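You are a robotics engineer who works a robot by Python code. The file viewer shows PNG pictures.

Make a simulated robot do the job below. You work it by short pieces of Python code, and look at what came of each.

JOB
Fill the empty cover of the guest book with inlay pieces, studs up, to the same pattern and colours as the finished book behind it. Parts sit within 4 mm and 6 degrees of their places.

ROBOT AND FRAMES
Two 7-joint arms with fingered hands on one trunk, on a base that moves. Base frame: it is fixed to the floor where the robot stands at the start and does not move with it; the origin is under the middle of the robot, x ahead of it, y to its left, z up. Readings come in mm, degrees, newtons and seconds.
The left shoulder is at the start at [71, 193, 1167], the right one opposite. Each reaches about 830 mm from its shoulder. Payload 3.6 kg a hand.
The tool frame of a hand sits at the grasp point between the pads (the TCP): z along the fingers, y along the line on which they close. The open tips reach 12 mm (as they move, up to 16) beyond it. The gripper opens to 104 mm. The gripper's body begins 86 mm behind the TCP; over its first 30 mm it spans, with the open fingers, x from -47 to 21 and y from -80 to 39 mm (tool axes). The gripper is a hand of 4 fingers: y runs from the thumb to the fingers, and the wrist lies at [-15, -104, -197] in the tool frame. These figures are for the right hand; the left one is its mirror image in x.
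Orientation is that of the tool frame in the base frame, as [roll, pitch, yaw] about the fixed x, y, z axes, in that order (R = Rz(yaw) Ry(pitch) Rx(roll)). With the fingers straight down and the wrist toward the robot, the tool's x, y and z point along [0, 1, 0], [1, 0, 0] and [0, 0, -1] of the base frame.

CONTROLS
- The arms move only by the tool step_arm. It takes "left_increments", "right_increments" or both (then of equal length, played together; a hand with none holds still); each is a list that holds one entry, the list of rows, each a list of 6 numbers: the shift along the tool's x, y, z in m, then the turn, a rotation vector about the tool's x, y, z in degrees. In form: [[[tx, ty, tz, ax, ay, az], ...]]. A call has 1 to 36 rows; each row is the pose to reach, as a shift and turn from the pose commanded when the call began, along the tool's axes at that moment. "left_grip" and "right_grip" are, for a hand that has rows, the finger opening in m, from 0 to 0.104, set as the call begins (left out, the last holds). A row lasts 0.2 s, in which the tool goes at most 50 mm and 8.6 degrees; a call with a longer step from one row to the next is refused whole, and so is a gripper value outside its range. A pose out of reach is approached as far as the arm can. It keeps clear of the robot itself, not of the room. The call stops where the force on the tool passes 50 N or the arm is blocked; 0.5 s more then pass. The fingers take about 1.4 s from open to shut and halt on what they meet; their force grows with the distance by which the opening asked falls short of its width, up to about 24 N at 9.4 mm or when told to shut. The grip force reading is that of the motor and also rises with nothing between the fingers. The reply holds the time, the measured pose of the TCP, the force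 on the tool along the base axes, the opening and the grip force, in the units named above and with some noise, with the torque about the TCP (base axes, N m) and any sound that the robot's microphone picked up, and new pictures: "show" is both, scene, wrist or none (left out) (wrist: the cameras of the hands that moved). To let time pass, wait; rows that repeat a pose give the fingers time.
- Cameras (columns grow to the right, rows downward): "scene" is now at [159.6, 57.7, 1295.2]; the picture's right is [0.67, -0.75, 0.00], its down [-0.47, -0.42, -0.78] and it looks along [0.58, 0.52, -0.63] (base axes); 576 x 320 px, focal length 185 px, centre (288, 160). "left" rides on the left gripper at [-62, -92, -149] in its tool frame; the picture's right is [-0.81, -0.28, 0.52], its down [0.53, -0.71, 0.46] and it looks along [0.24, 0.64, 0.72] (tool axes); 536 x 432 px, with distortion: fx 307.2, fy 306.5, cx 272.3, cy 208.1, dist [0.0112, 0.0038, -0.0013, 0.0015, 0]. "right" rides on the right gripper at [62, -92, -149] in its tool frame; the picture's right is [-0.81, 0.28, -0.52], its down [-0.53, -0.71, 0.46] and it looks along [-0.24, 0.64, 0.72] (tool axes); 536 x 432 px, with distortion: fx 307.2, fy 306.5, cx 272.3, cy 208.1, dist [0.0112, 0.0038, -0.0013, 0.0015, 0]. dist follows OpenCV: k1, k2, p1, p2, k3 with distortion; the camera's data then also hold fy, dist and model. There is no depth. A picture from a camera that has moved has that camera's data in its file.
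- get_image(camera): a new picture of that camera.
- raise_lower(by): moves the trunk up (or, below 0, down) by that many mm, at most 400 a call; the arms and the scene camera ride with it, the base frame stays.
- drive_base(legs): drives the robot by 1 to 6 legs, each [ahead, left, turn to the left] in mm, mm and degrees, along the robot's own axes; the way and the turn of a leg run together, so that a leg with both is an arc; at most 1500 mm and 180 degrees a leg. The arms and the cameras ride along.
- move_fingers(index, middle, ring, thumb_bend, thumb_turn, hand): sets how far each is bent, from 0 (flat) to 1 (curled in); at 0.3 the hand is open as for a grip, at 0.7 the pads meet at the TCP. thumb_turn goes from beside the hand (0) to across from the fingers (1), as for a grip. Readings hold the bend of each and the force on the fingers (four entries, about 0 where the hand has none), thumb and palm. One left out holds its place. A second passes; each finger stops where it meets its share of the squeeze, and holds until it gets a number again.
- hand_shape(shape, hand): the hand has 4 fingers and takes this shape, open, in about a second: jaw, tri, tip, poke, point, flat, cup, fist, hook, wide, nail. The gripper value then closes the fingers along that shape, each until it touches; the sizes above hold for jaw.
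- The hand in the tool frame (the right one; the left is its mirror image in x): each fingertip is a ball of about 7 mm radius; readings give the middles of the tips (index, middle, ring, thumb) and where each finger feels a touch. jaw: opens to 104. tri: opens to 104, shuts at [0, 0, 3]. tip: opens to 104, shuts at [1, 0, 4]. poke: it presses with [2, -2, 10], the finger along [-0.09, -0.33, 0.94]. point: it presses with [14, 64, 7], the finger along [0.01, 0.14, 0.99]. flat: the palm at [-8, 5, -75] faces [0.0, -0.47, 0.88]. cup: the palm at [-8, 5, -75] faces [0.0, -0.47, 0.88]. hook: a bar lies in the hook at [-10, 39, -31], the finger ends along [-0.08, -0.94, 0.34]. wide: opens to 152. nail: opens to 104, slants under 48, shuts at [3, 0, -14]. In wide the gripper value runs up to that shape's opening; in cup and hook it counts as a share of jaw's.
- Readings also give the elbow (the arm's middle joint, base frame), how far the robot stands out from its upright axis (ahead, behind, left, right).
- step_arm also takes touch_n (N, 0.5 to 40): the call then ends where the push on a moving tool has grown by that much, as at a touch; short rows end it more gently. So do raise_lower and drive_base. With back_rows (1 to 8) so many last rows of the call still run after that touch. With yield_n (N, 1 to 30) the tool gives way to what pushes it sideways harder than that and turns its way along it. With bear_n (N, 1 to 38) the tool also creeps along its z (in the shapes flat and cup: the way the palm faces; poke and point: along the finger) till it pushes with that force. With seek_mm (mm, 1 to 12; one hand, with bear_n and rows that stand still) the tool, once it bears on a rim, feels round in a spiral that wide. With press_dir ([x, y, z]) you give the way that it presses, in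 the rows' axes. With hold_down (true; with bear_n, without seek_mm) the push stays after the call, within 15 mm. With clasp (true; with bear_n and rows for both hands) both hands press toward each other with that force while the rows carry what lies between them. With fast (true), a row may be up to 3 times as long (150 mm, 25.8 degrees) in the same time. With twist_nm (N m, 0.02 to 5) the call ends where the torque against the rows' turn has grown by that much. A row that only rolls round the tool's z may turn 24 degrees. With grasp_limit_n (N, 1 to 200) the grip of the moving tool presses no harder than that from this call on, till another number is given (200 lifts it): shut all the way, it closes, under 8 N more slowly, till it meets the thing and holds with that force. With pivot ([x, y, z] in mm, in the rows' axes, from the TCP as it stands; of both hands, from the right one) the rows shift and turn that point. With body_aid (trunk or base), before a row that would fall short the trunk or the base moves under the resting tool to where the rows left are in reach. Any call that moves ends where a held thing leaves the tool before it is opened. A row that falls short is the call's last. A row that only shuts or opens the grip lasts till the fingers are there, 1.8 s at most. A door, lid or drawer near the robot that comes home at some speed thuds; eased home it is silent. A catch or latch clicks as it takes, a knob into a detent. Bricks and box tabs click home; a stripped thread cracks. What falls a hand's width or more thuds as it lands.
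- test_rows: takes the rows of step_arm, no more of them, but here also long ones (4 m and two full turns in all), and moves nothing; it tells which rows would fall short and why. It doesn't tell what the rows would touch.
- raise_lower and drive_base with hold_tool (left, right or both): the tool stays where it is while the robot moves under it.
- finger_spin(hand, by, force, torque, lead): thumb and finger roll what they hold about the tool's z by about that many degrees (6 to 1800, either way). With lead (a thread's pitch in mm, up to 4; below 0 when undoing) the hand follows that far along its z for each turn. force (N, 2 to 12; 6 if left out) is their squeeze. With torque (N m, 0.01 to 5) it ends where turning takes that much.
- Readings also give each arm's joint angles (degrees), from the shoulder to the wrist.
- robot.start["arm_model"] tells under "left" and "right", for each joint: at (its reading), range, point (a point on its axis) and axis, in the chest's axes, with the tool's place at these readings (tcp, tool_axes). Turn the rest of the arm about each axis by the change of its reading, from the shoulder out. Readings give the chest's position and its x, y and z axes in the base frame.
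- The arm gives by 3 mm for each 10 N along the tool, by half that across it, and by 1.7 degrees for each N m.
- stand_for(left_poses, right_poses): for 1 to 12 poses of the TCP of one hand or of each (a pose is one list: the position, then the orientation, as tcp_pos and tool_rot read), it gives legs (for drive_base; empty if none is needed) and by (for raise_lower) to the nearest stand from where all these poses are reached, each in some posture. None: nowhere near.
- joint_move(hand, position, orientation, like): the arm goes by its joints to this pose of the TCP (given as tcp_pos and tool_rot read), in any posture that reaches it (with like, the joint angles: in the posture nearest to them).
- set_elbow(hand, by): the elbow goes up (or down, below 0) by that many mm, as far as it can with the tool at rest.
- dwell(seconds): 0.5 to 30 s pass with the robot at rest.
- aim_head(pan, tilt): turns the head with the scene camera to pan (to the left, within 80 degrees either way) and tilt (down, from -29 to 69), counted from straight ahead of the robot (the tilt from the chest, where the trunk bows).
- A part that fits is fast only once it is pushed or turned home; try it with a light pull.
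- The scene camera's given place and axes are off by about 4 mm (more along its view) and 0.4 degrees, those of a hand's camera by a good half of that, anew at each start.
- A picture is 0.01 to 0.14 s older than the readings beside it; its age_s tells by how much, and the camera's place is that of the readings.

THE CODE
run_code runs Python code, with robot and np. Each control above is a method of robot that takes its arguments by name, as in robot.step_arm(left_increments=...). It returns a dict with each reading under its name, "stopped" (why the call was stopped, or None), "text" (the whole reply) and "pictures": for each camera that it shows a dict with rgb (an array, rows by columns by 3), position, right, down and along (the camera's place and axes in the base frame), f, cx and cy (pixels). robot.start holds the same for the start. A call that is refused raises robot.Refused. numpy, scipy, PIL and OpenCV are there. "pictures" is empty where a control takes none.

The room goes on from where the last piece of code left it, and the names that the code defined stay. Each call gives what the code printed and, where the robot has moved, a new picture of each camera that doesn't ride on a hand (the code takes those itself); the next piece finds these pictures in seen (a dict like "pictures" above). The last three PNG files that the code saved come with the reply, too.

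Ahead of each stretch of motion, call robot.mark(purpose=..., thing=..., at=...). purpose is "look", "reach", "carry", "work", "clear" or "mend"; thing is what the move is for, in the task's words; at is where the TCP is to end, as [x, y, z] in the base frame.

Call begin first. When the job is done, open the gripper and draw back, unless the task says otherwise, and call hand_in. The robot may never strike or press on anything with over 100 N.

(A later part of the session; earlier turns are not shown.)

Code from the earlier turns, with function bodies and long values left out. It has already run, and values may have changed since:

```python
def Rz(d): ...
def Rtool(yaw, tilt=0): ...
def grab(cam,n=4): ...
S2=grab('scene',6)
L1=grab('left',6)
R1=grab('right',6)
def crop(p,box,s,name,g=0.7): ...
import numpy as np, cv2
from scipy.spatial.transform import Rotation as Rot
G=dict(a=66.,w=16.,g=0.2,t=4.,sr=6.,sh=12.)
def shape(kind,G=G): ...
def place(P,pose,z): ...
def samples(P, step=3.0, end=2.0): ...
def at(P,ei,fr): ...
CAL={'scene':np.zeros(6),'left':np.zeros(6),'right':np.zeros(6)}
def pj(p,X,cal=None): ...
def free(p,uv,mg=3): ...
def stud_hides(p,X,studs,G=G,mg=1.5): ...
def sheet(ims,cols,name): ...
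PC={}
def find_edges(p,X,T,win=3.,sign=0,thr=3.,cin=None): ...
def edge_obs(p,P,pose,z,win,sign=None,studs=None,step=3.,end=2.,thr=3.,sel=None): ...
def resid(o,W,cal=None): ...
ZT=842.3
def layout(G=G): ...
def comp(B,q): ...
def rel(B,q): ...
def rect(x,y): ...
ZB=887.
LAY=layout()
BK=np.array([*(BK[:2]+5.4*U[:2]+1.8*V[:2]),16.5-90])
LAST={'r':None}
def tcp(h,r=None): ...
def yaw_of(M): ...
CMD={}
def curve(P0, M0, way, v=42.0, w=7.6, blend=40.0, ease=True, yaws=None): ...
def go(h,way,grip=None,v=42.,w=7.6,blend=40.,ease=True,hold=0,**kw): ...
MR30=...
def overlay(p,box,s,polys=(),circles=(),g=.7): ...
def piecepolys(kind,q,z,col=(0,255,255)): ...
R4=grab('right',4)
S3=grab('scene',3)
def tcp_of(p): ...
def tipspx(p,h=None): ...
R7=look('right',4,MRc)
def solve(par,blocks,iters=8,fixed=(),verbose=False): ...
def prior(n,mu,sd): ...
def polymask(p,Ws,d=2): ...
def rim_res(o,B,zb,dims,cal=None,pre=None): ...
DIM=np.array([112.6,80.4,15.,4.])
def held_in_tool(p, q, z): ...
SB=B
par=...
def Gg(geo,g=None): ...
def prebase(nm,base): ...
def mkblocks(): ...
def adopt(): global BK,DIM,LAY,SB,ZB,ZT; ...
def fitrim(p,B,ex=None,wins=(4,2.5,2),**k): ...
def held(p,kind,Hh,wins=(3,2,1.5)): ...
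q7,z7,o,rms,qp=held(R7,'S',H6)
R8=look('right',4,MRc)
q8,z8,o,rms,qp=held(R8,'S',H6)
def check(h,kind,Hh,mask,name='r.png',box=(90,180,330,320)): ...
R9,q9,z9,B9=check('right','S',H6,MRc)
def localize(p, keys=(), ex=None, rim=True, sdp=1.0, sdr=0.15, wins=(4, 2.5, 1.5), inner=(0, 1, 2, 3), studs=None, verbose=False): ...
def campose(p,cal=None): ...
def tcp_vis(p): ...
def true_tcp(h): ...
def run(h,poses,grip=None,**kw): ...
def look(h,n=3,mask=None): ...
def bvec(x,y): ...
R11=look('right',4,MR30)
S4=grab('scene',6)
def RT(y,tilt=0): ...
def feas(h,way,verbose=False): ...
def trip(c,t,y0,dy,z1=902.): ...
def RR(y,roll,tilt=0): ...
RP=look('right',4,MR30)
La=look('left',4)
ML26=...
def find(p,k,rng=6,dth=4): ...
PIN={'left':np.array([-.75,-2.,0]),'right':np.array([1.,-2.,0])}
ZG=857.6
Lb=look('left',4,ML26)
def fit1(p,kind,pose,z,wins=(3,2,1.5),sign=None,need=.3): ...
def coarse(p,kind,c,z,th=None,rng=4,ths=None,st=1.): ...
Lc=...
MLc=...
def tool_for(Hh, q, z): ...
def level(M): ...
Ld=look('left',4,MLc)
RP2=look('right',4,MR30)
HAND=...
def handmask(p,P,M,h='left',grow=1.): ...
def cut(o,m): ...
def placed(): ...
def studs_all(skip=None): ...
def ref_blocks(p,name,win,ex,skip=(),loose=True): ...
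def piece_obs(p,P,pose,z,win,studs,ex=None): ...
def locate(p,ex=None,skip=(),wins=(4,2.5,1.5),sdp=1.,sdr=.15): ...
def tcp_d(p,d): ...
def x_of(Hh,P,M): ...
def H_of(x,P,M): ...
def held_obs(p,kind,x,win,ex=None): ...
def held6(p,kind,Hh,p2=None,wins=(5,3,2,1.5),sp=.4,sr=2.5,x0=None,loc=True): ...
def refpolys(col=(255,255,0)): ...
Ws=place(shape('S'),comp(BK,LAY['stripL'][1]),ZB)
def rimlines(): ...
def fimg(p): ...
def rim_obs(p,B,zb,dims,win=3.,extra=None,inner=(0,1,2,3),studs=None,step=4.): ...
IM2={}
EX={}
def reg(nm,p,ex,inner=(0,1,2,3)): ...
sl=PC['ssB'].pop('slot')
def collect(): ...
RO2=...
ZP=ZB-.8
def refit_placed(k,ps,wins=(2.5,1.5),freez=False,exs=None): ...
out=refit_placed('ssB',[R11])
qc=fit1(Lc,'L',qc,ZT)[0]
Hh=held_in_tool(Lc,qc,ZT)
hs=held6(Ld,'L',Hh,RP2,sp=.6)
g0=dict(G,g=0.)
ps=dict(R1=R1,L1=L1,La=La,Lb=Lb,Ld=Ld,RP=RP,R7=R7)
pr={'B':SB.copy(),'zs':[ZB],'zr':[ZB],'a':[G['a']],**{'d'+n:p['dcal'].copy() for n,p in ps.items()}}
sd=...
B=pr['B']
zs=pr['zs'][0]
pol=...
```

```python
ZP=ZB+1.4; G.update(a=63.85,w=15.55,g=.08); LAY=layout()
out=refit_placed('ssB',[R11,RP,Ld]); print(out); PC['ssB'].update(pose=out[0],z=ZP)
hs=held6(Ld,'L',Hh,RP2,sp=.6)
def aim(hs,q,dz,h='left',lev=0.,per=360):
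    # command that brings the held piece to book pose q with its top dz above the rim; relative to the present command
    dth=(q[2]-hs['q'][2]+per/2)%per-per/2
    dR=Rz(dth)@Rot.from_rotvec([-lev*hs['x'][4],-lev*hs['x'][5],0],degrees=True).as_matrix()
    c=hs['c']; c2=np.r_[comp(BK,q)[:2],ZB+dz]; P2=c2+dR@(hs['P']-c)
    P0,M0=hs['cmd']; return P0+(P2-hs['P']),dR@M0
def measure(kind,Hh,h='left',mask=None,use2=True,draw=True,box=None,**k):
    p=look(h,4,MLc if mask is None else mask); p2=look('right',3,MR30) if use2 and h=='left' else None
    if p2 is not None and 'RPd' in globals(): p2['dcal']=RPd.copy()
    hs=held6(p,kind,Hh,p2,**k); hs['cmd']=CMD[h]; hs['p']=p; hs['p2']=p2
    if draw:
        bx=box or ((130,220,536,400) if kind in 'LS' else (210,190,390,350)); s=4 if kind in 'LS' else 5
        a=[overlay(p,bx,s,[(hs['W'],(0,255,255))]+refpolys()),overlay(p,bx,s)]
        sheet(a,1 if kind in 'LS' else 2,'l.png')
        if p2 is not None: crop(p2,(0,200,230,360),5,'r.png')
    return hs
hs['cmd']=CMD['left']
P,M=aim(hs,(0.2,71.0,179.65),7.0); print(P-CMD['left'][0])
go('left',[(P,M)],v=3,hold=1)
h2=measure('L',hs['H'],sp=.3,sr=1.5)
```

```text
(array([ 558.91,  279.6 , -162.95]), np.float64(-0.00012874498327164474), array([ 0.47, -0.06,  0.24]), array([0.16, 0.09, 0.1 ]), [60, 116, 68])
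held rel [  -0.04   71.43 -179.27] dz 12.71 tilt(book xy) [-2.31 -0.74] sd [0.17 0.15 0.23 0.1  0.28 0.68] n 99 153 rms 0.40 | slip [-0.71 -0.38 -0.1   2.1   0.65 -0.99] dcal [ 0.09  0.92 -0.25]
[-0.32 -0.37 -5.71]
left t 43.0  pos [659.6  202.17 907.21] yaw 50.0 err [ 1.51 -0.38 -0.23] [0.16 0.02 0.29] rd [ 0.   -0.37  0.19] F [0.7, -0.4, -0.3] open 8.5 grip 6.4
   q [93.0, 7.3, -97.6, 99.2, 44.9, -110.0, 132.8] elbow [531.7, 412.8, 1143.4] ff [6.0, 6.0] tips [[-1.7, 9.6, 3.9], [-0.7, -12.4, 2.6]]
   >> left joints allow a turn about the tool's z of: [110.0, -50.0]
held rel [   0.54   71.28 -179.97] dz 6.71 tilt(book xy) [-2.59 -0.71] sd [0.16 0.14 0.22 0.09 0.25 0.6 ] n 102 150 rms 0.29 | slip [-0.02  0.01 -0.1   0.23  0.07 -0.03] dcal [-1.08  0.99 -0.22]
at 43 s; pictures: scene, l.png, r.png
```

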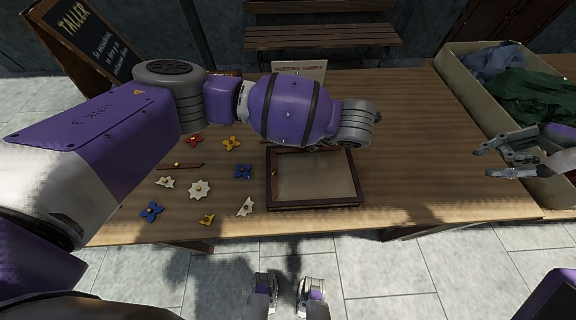

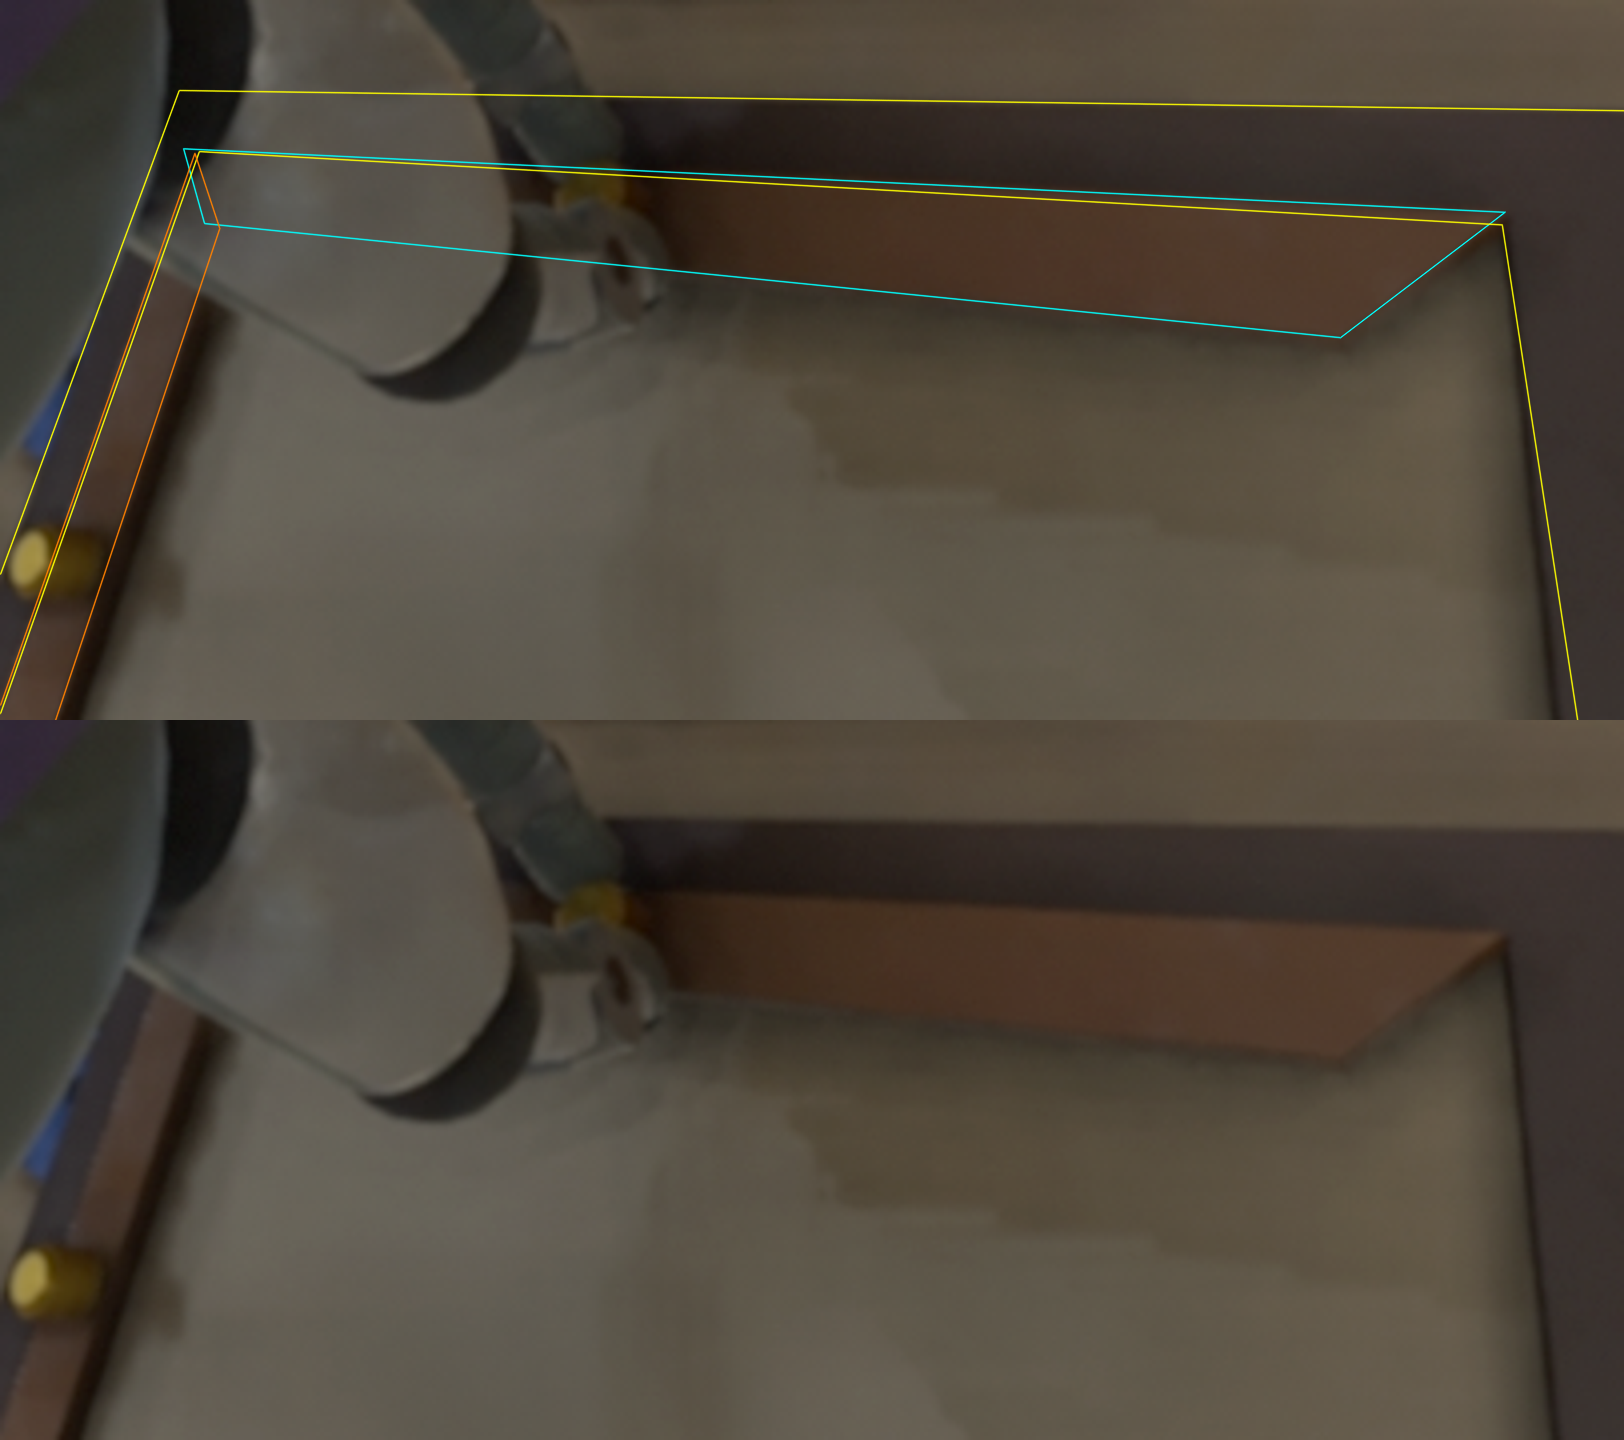

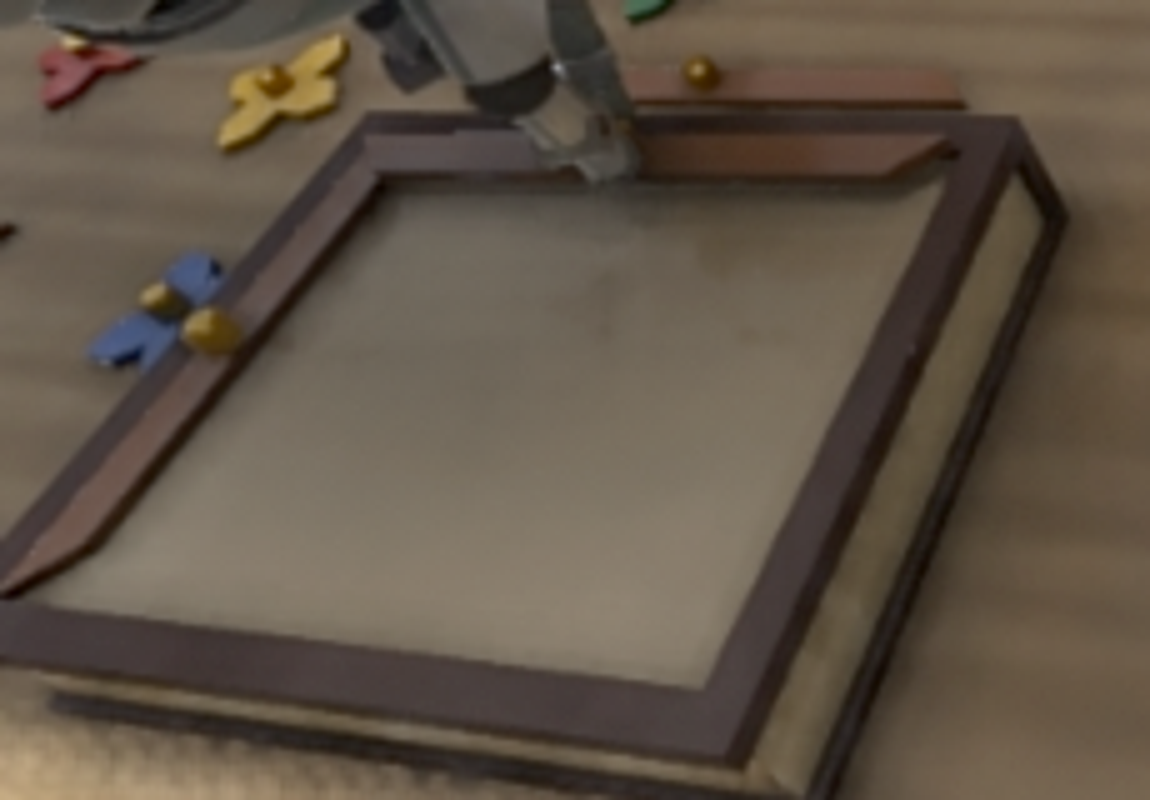

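```python
P,M=aim(h2,(0.3,71.2,179.85),1.0)
go('left',[(P,M)],v=1.4,ease=False,touch_n=2.0)
h3=measure('L',h2['H'],sp=.5,sr=1.5); print(LAST['r'].get('left_touch'))
```

```text
left t 44.5  pos [658.59 201.93 900.89] yaw 49.5 err [ 0.26 -0.73 -0.79] [ 0.05 -0.01 -0.09] rd [ 0.21 -0.53 -0.19] F [-0.3, 1.1, 1.5] open 8.6 grip 6.2
   q [95.4, 7.0, -101.0, 99.2, 47.2, -107.2, 134.8] elbow [536.5, 415.3, 1157.6] ff [6.2, 6.1] tips [[-1.7, 9.6, 3.9], [-0.7, -12.4, 2.6]]
   >> left joints allow a turn about the tool's z of: [110.0, -50.0]
held rel [  0.26  71.26 179.61] dz 1.17 tilt(book xy) [-1.69  0.16] sd [0.17 0.14 0.24 0.09 0.26 0.64] n 99 152 rms 0.23 | slip [-0.1  -0.1  -0.2  -1.14  0.21 -0.11] dcal [-1.03  0.24 -0.23]
[[0.3, 5.2, 4.1], None, None, [0.2, -7.0, 3.5]]
at 44 s; pictures: scene, l.png, r.png
```

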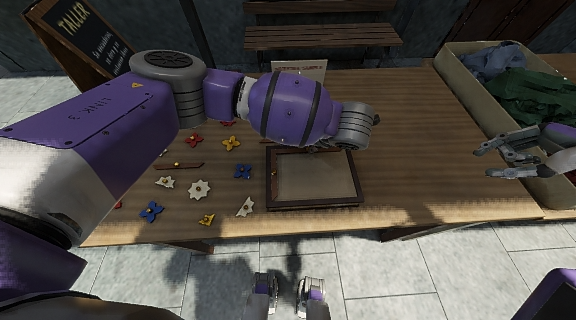

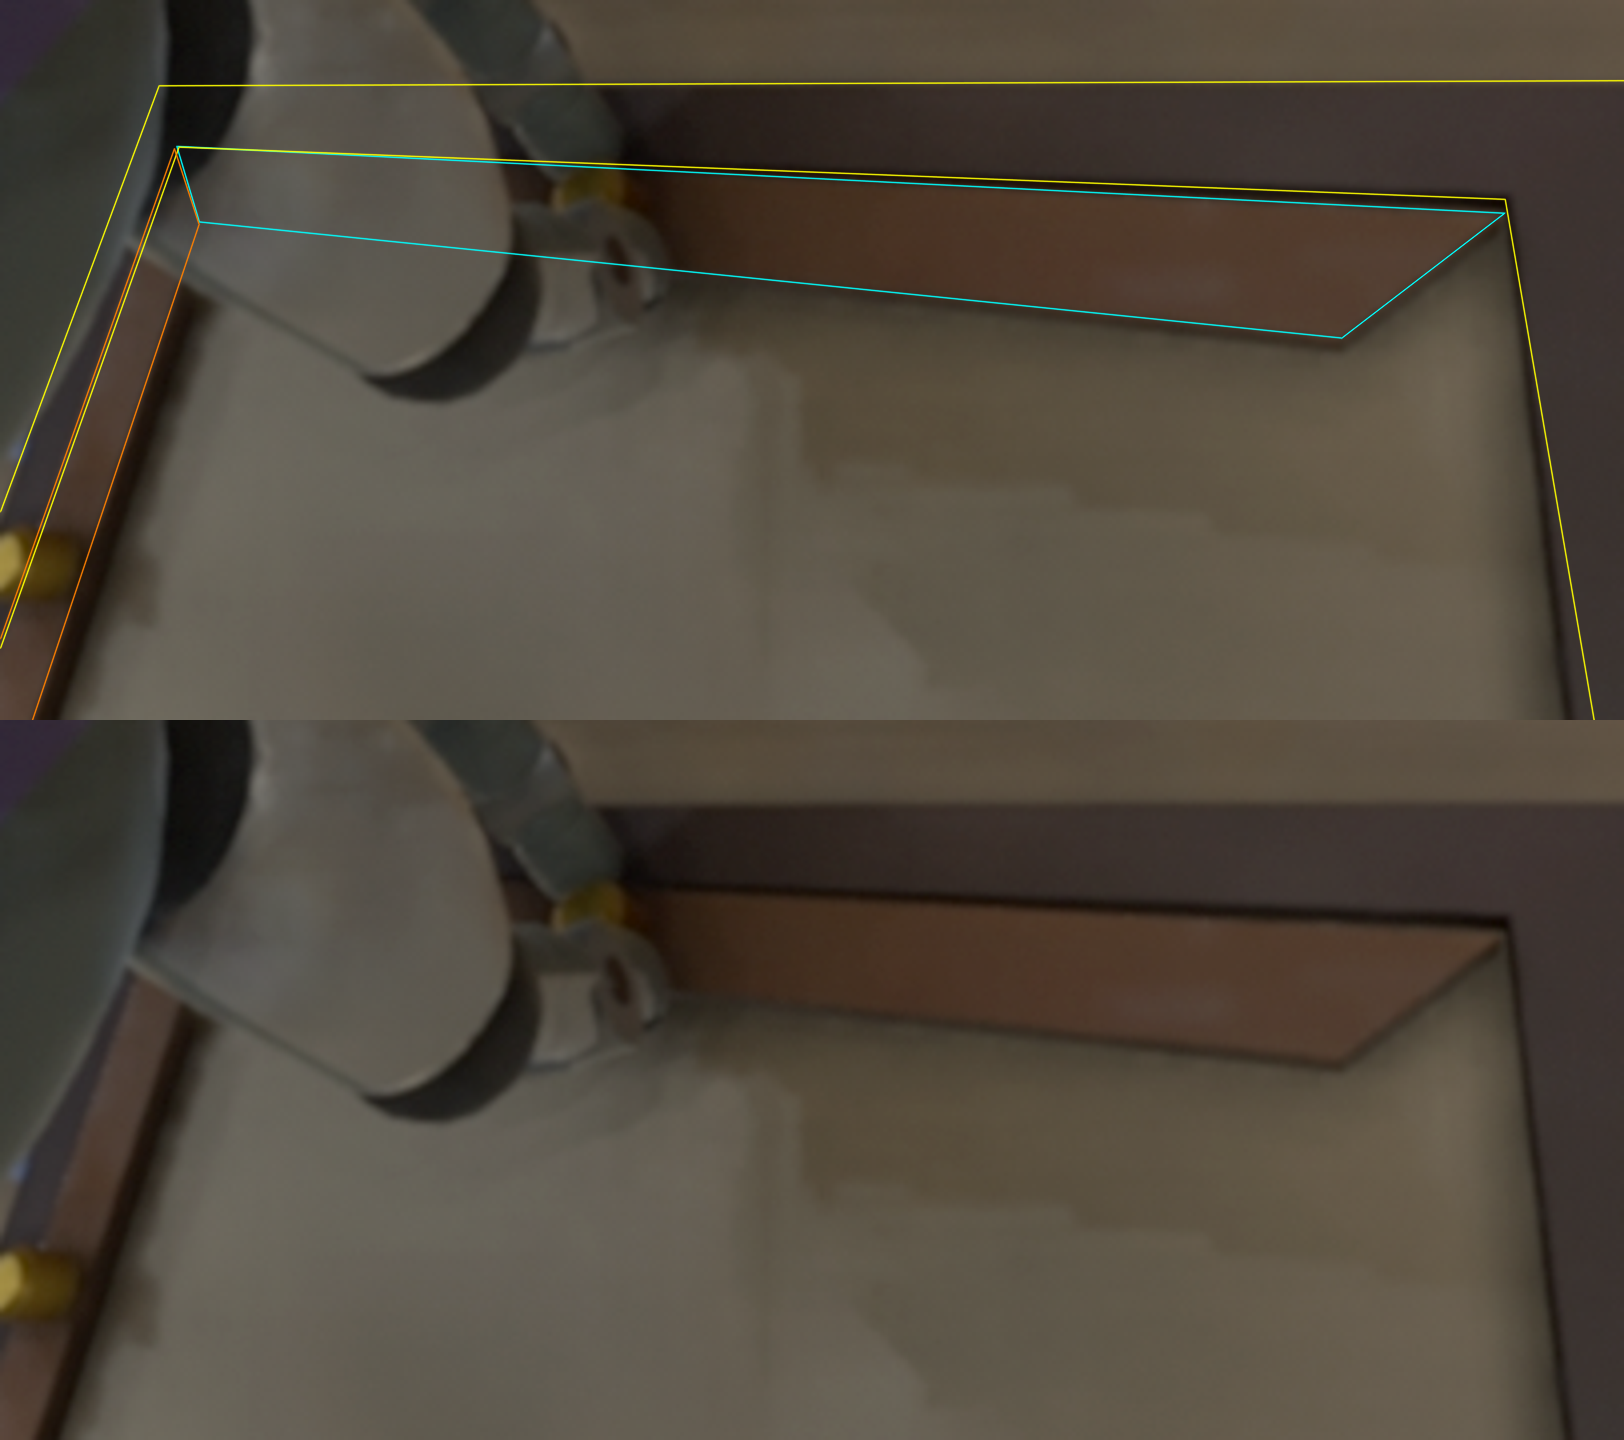

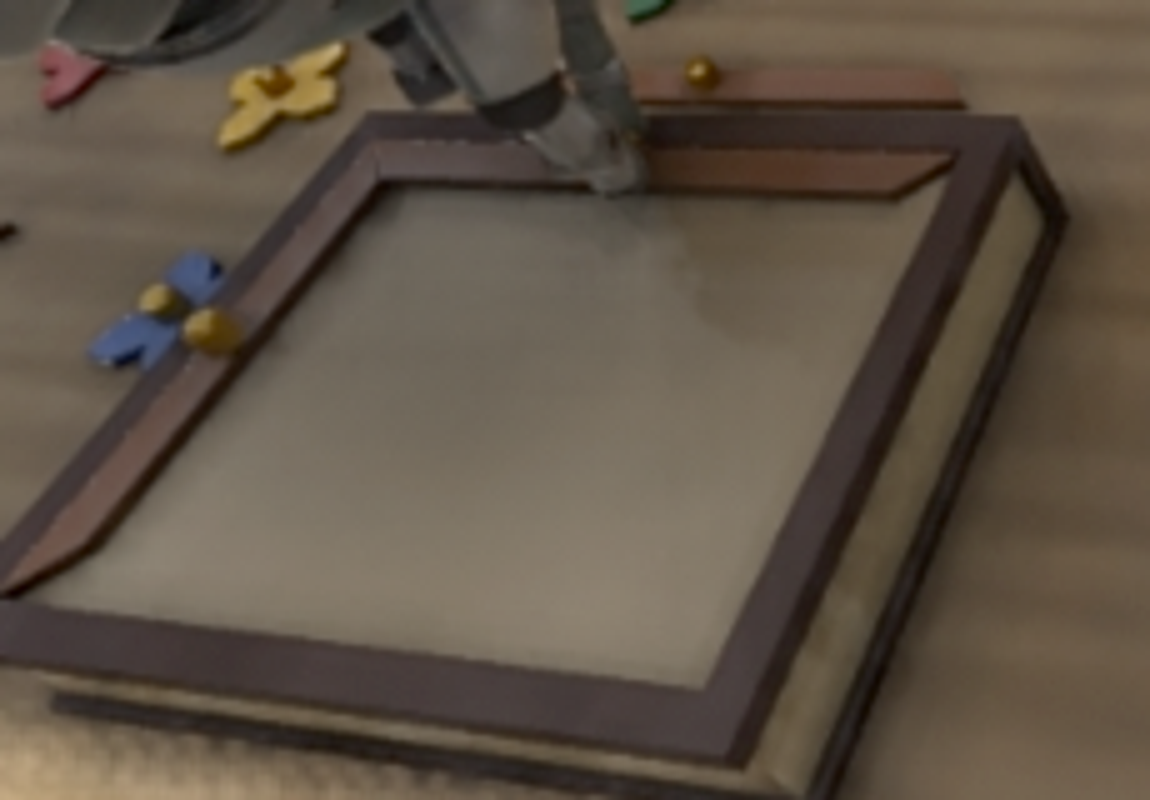

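```python
robot.mark(purpose='work',thing='long border strip against the far rim',at=(CMD['left'][0]+bvec(0,1.4)).tolist())
P,M=aim(h3,(0.2,72.8,180.05),1.6)
go('left',[(P,M)],v=.8,ease=False,hold=2)
print(LAST['r'].get('left_mean force'))
h4=measure('L',h3['H'],sp=.5,sr=1.5)
```

```text
left t 45.3  pos [658.46 202.65 901.42] yaw 50.0 err [-1.39 -0.33 -0.49] [-0.01  0.03 -0.05] rd [0.04 0.25 0.38] F [-0.4, 0.0, -0.1] open 8.6 grip 5.5
   q [95.3, 6.9, -100.9, 98.8, 47.4, -107.4, 134.9] elbow [535.7, 410.8, 1156.4] ff [6.0, 6.2] tips [[-1.7, 9.6, 3.9], [-0.7, -12.4, 2.6]]
   >> left joints allow a turn about the tool's z of: [110.0, -50.0]
[-0.28, 0.46, 1.11]
held rel [  0.4   71.95 179.67] dz 1.19 tilt(book xy) [-3.09  0.01] sd [0.16 0.14 0.24 0.09 0.25 0.61] n 99 151 rms 0.19 | slip [-0.03  0.18  0.27  1.19  0.69  0.42] dcal [-0.13 -0.31 -0.29]
at 45 s; pictures: scene, l.png, r.png
```

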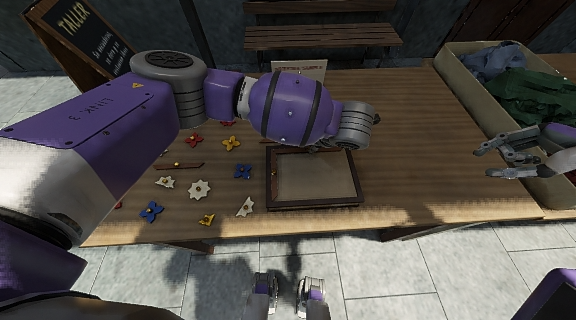

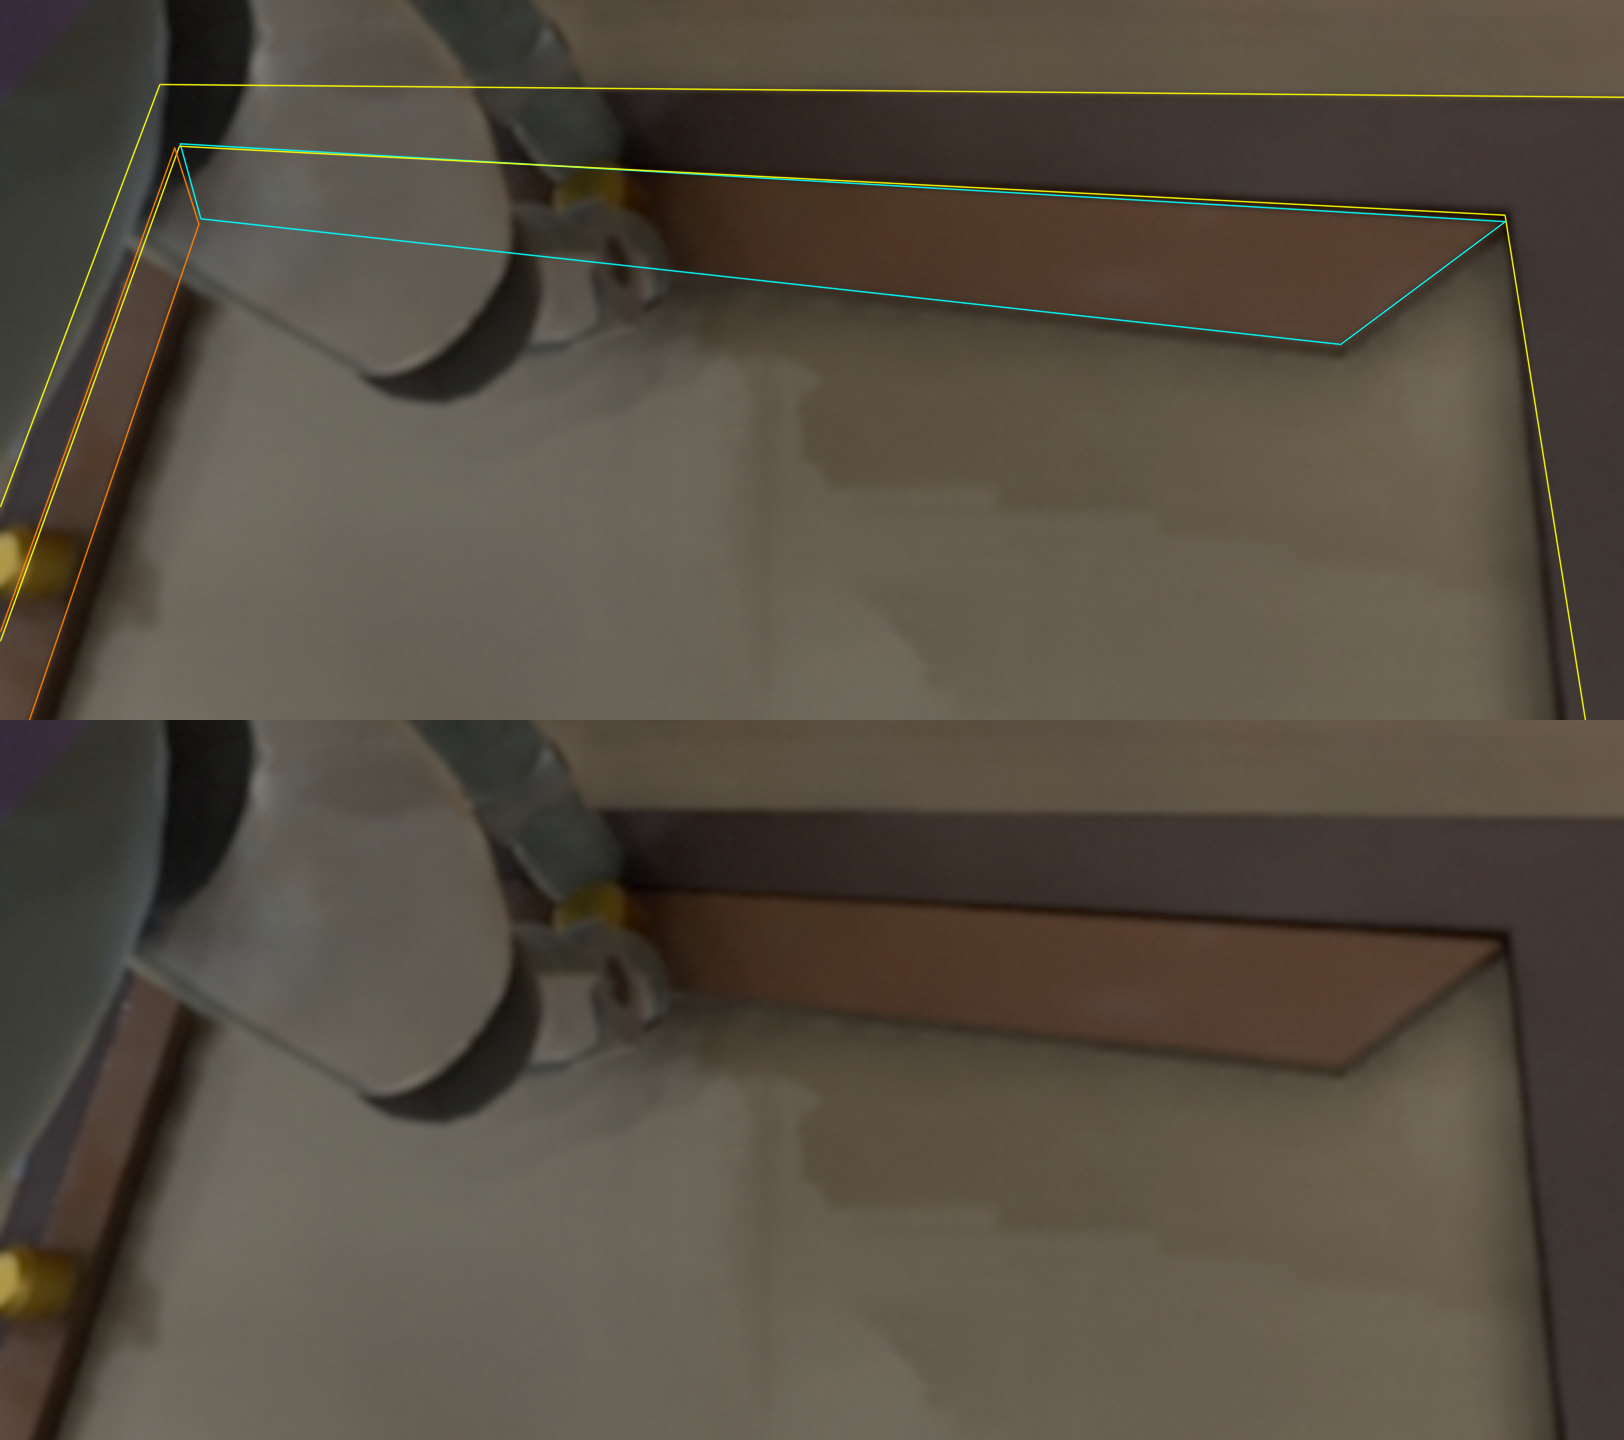

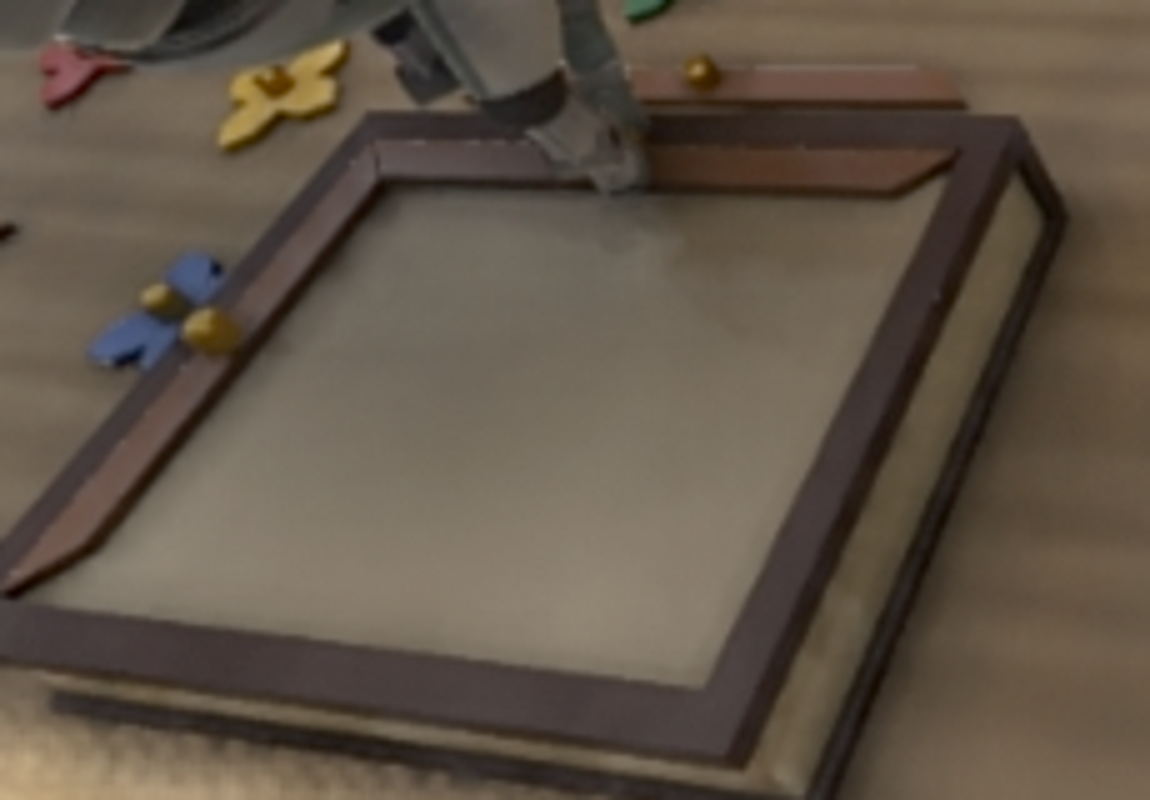

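```python
def handcircles(p,P,M,h='left',HH=None):
    R,o=campose(p); out=[]
    for c,r in (HH or HAND)[:18]:
        X=P+M@(np.array(c,float)*([1,1,1] if h=='left' else [-1,1,1])); d=X-o; n=d/np.linalg.norm(d)
        a=np.cross(n,[0,0,1.]);a/=np.linalg.norm(a);b=np.cross(n,a);t=np.linspace(0,2*np.pi,24); out.append((X+r*(np.cos(t)[:,None]*a+np.sin(t)[:,None]*b),(0,255,255)))
    return out
sheet([overlay(h4['p2'],(50,160,170,260),7,handcircles(h4['p2'],h4['P'],h4['M'])),overlay(h4['p'],(110,120,320,330),4,handcircles(h4['p'],h4['P'],h4['M']))],2,'l.png')
S5=grab('scene',4); Pr,Mr=tcp('right'); 
sheet([overlay(S3,(385,45,475,125),9,handcircles(S3,*tcp_of(R4),'right')),overlay(S4,(240,115,330,195),9,handcircles(S4,*tcp_of(R9),'right'))],2,'s.png')
```

```text
at 45 s; pictures: l.png, s.png
```

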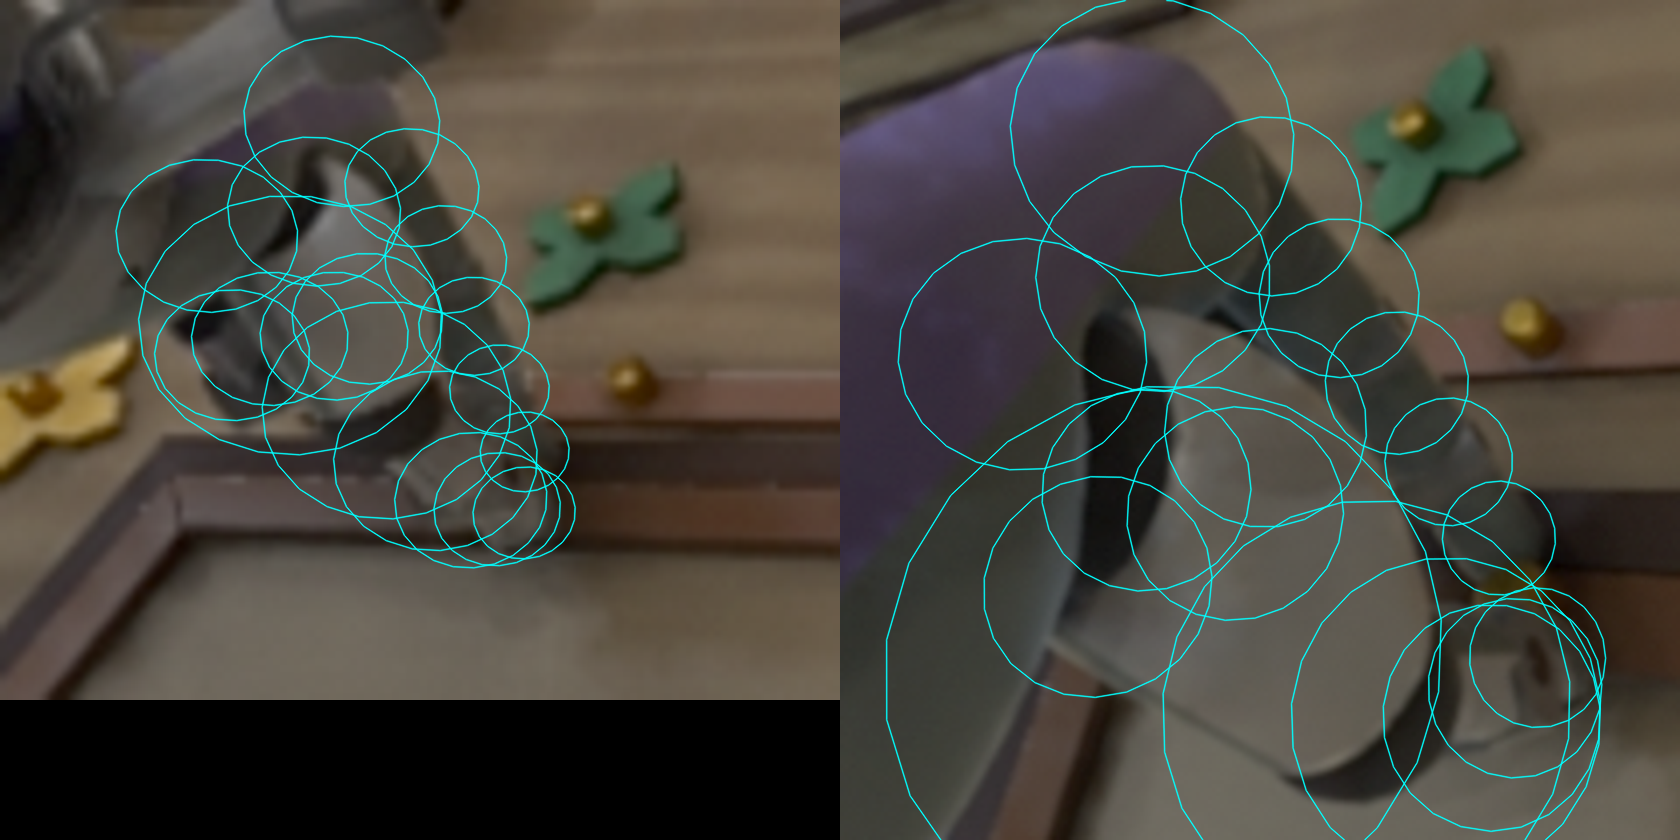

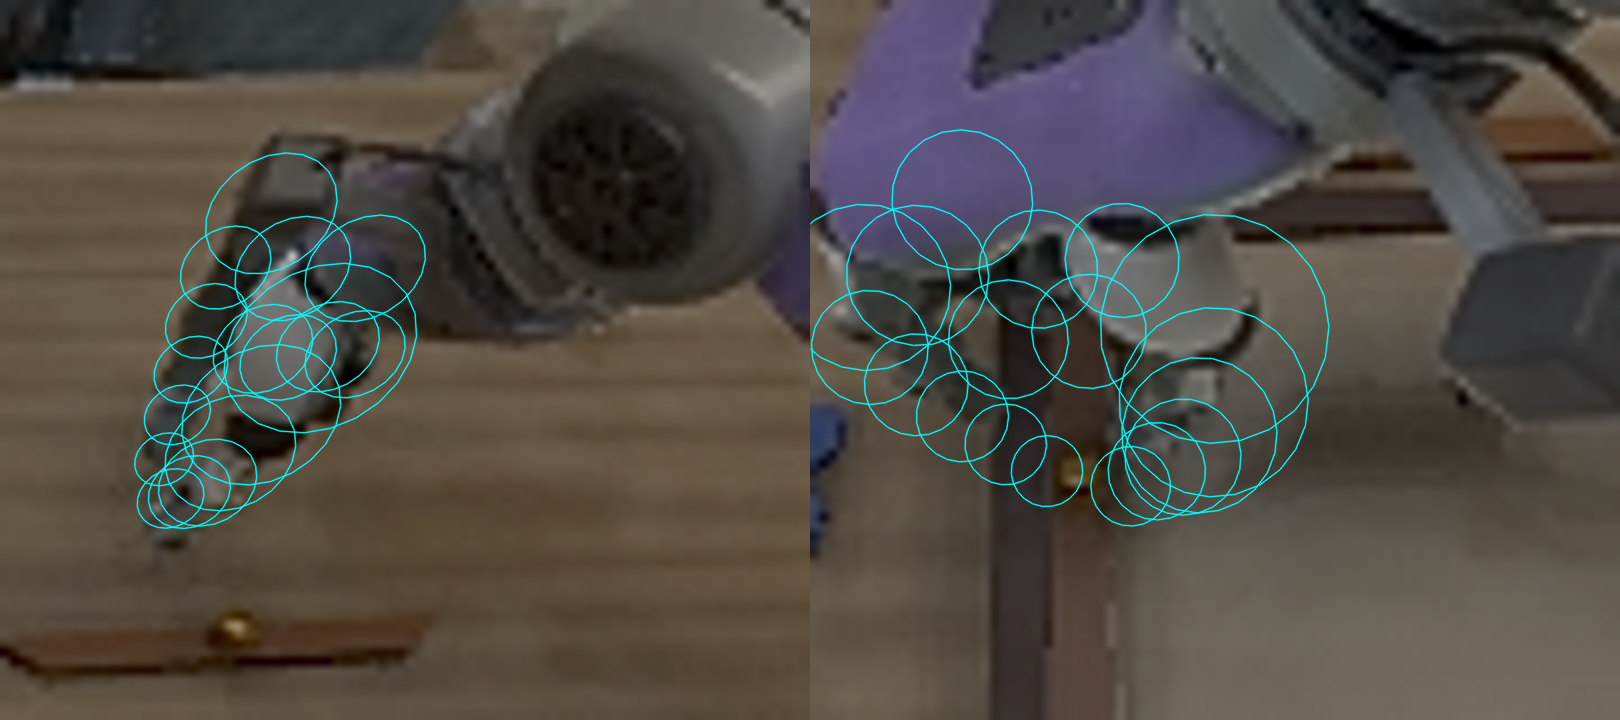

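```python
HAND[6:12]=[((-1,-12,3),9),((0,-15,-8),10),((0,-17,-20),11),((-1,-19,-35),13),((-2,-20,-50),16),((0,-15,-70),18)]
RPd=h4['p2']['dcal'].copy()
OPEN=24.
def seat(k,slot,hs):
    PC[k].update(pose=np.r_[hs['c'][:2],hs['x'][3]],z=ZP,slot=slot,held=False)
def leave_to(k,yaw,zh=890.,via=None,zt=938.,name='inlay piece',prev='inlay piece',h='left',check=True,mid=None):
    # let go, rise, and flow on to the hover over piece k
    P0,M0=CMD[h]; c=PC[k]['pose']; M1=RT(yaw); P1=np.r_[c[:2],zh]-M1@PIN[h]
    y0=yaw_of(M0); y1=16.7+yaw; y0=y0 if abs(y0-y1)<=200 else y0+360*np.sign(y1-y0)
    d=P1[:2]-P0[:2]; L=np.linalg.norm(d)
    top=np.r_[P0[:2],P0[2]+22]
    way=[(top,M0),(np.r_[P0[:2]+d*min(.3,40/L),zt],Rtool(y0+(y1-y0)*.2))]+(via or [(np.r_[P0[:2]+d*.55,zt],Rtool(y0+(y1-y0)*.6))])+[(np.r_[P1[:2]-d*min(.15,15/L),zh+25],Rtool(y0+(y1-y0)*.97)),(P1,M1)]
    if check and not feas(h,way,True): raise RuntimeError('path not in reach')
    robot.mark(purpose='clear',thing=prev,at=top.tolist())
    run(h,[(P0+[0,0,.2],M0),(P0+[0,0,.4],M0),(P0+[0,0,3],M0),(P0+[0,0,11],M0),(top,M0)],grip=OPEN) if False else None
    ps=[(P0+[0,0,.2],M0),(P0+[0,0,.5],M0),(P0+[0,0,5],M0)]+curve(P0+[0,0,5],M0,way,v=40,w=7.6,blend=22)
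    return ps
def release(h='left',prev='inlay piece',op=None):
    P0,M0=CMD[h]; robot.mark(purpose='clear',thing=prev,at=(P0+[0,0,20]).tolist())
    run(h,[(P0+[0,0,.2],M0),(P0+[0,0,.5],M0),(P0+[0,0,5],M0),(P0+[0,0,14],M0),(P0+[0,0,21],M0)],grip=op or OPEN)
def reach_way(k,yaw,zh=890.,zt=938.,h='left',start=None,via=None):
    P0,M0=start or CMD[h]; c=PC[k]['pose']; M1=RT(yaw); P1=np.r_[c[:2],zh]-M1@PIN[h]
    y0=(yaw_of(M0)-16.7+180)%360-180+16.7; y1=16.7+yaw; d=P1[:2]-P0[:2]; L=np.linalg.norm(d)
    f=lambda a:Rtool(y0+(y1-y0)*a)
    return [(np.r_[P0[:2]+d*min(.2,25/L),zt],f(.15))]+(via or [(np.r_[P0[:2]+d*.55,zt],f(.58))])+[(np.r_[P1[:2]-d*min(.15,20/L),max(zh+22,zt-22)],f(.96)),(P1,M1)]
def reach(k,yaw,name,h='left',**kw):
    way=reach_way(k,yaw,h=h,**kw)
    if not feas(h,way+[(way[-1][0]*[1,1,0]+[0,0,ZG],way[-1][1])],True): raise RuntimeError('path not in reach')
    robot.mark(purpose='reach',thing=name,at=[*PC[k]['pose'][:2],ZG])
    go(h,way,v=42,blend=45)
def verify(ks=None,ps=None):
    for k in ks or placed():
        out=refit_placed(k,ps); print('  placed',PC[k]['slot'],'err',out[2],'sd',out[3],out[4])
del leave_to
seat('lsA','stripF',h4)
release(prev='long border strip')
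Le=look('left',3,ML26); locate(Le,skip=('lsA',)); out=refit_placed('lsA',[Le]); print(out); PC['lsA']['pose']=out[0]
reach('lsB',25,'long border strip')
Lf=look('left',4,ML26); PC['lsB']['pose']=PC['lsB']['pose']; q=find(Lf,'lsB',rng=8)
sheet([overlay(Le,(130,220,536,400),4,refpolys()),overlay(Lf,(130,220,536,400),4,piecepolys('L',q,ZT))],1,'l.png')
```

```text
left t 47.8  pos [658.57 203.17 921.86] yaw 50.0 err [-0.93  0.27 -0.93] [-0.05 -0.01  0.01] rd [ 0.13 -0.07 -0.16] F [0.8, -0.6, -1.1] open 23.8 grip 0.1
   q [98.7, 7.1, -100.6, 100.8, 50.9, -108.1, 135.8] elbow [542.5, 411.9, 1175.6] ff [0.0, 0.0] tips [[-0.4, 19.4, 4.7], [0.3, -19.7, 3.1]]
   >> left joints allow a turn about the tool's z of: [110.0, -50.0]
(array([657.95, 201.22, 106.62]), np.float64(-0.00039576141341512994), array([ 0.59,  0.46, -0.19]), array([0.07, 0.14, 0.06]), [87])
left t 49.2  pos [718.36 265.49 889.2 ] yaw 41.8 err [-0.86  0.63 -0.8 ] [-0.14  0.17  0.09] rd [ 0.14 -0.59 -0.3 ] F [0.8, -0.2, -0.9] open 23.8 grip 0.2
   q [98.8, 16.3, -104.4, 94.9, 44.2, -91.3, 120.0] elbow [528.9, 464.8, 1174.4] ff [0.0, 0.0] tips [[-0.4, 19.4, 4.7], [0.3, -19.7, 3.1]]
   >> left joints allow a turn about the tool's z of: [90.0, -100.0]
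lsB at [719.4  258.18 -73.56] shift [ 1.18 -4.79 -0.24] rms 0.22 58
at 49 s; pictures: scene, l.png
```

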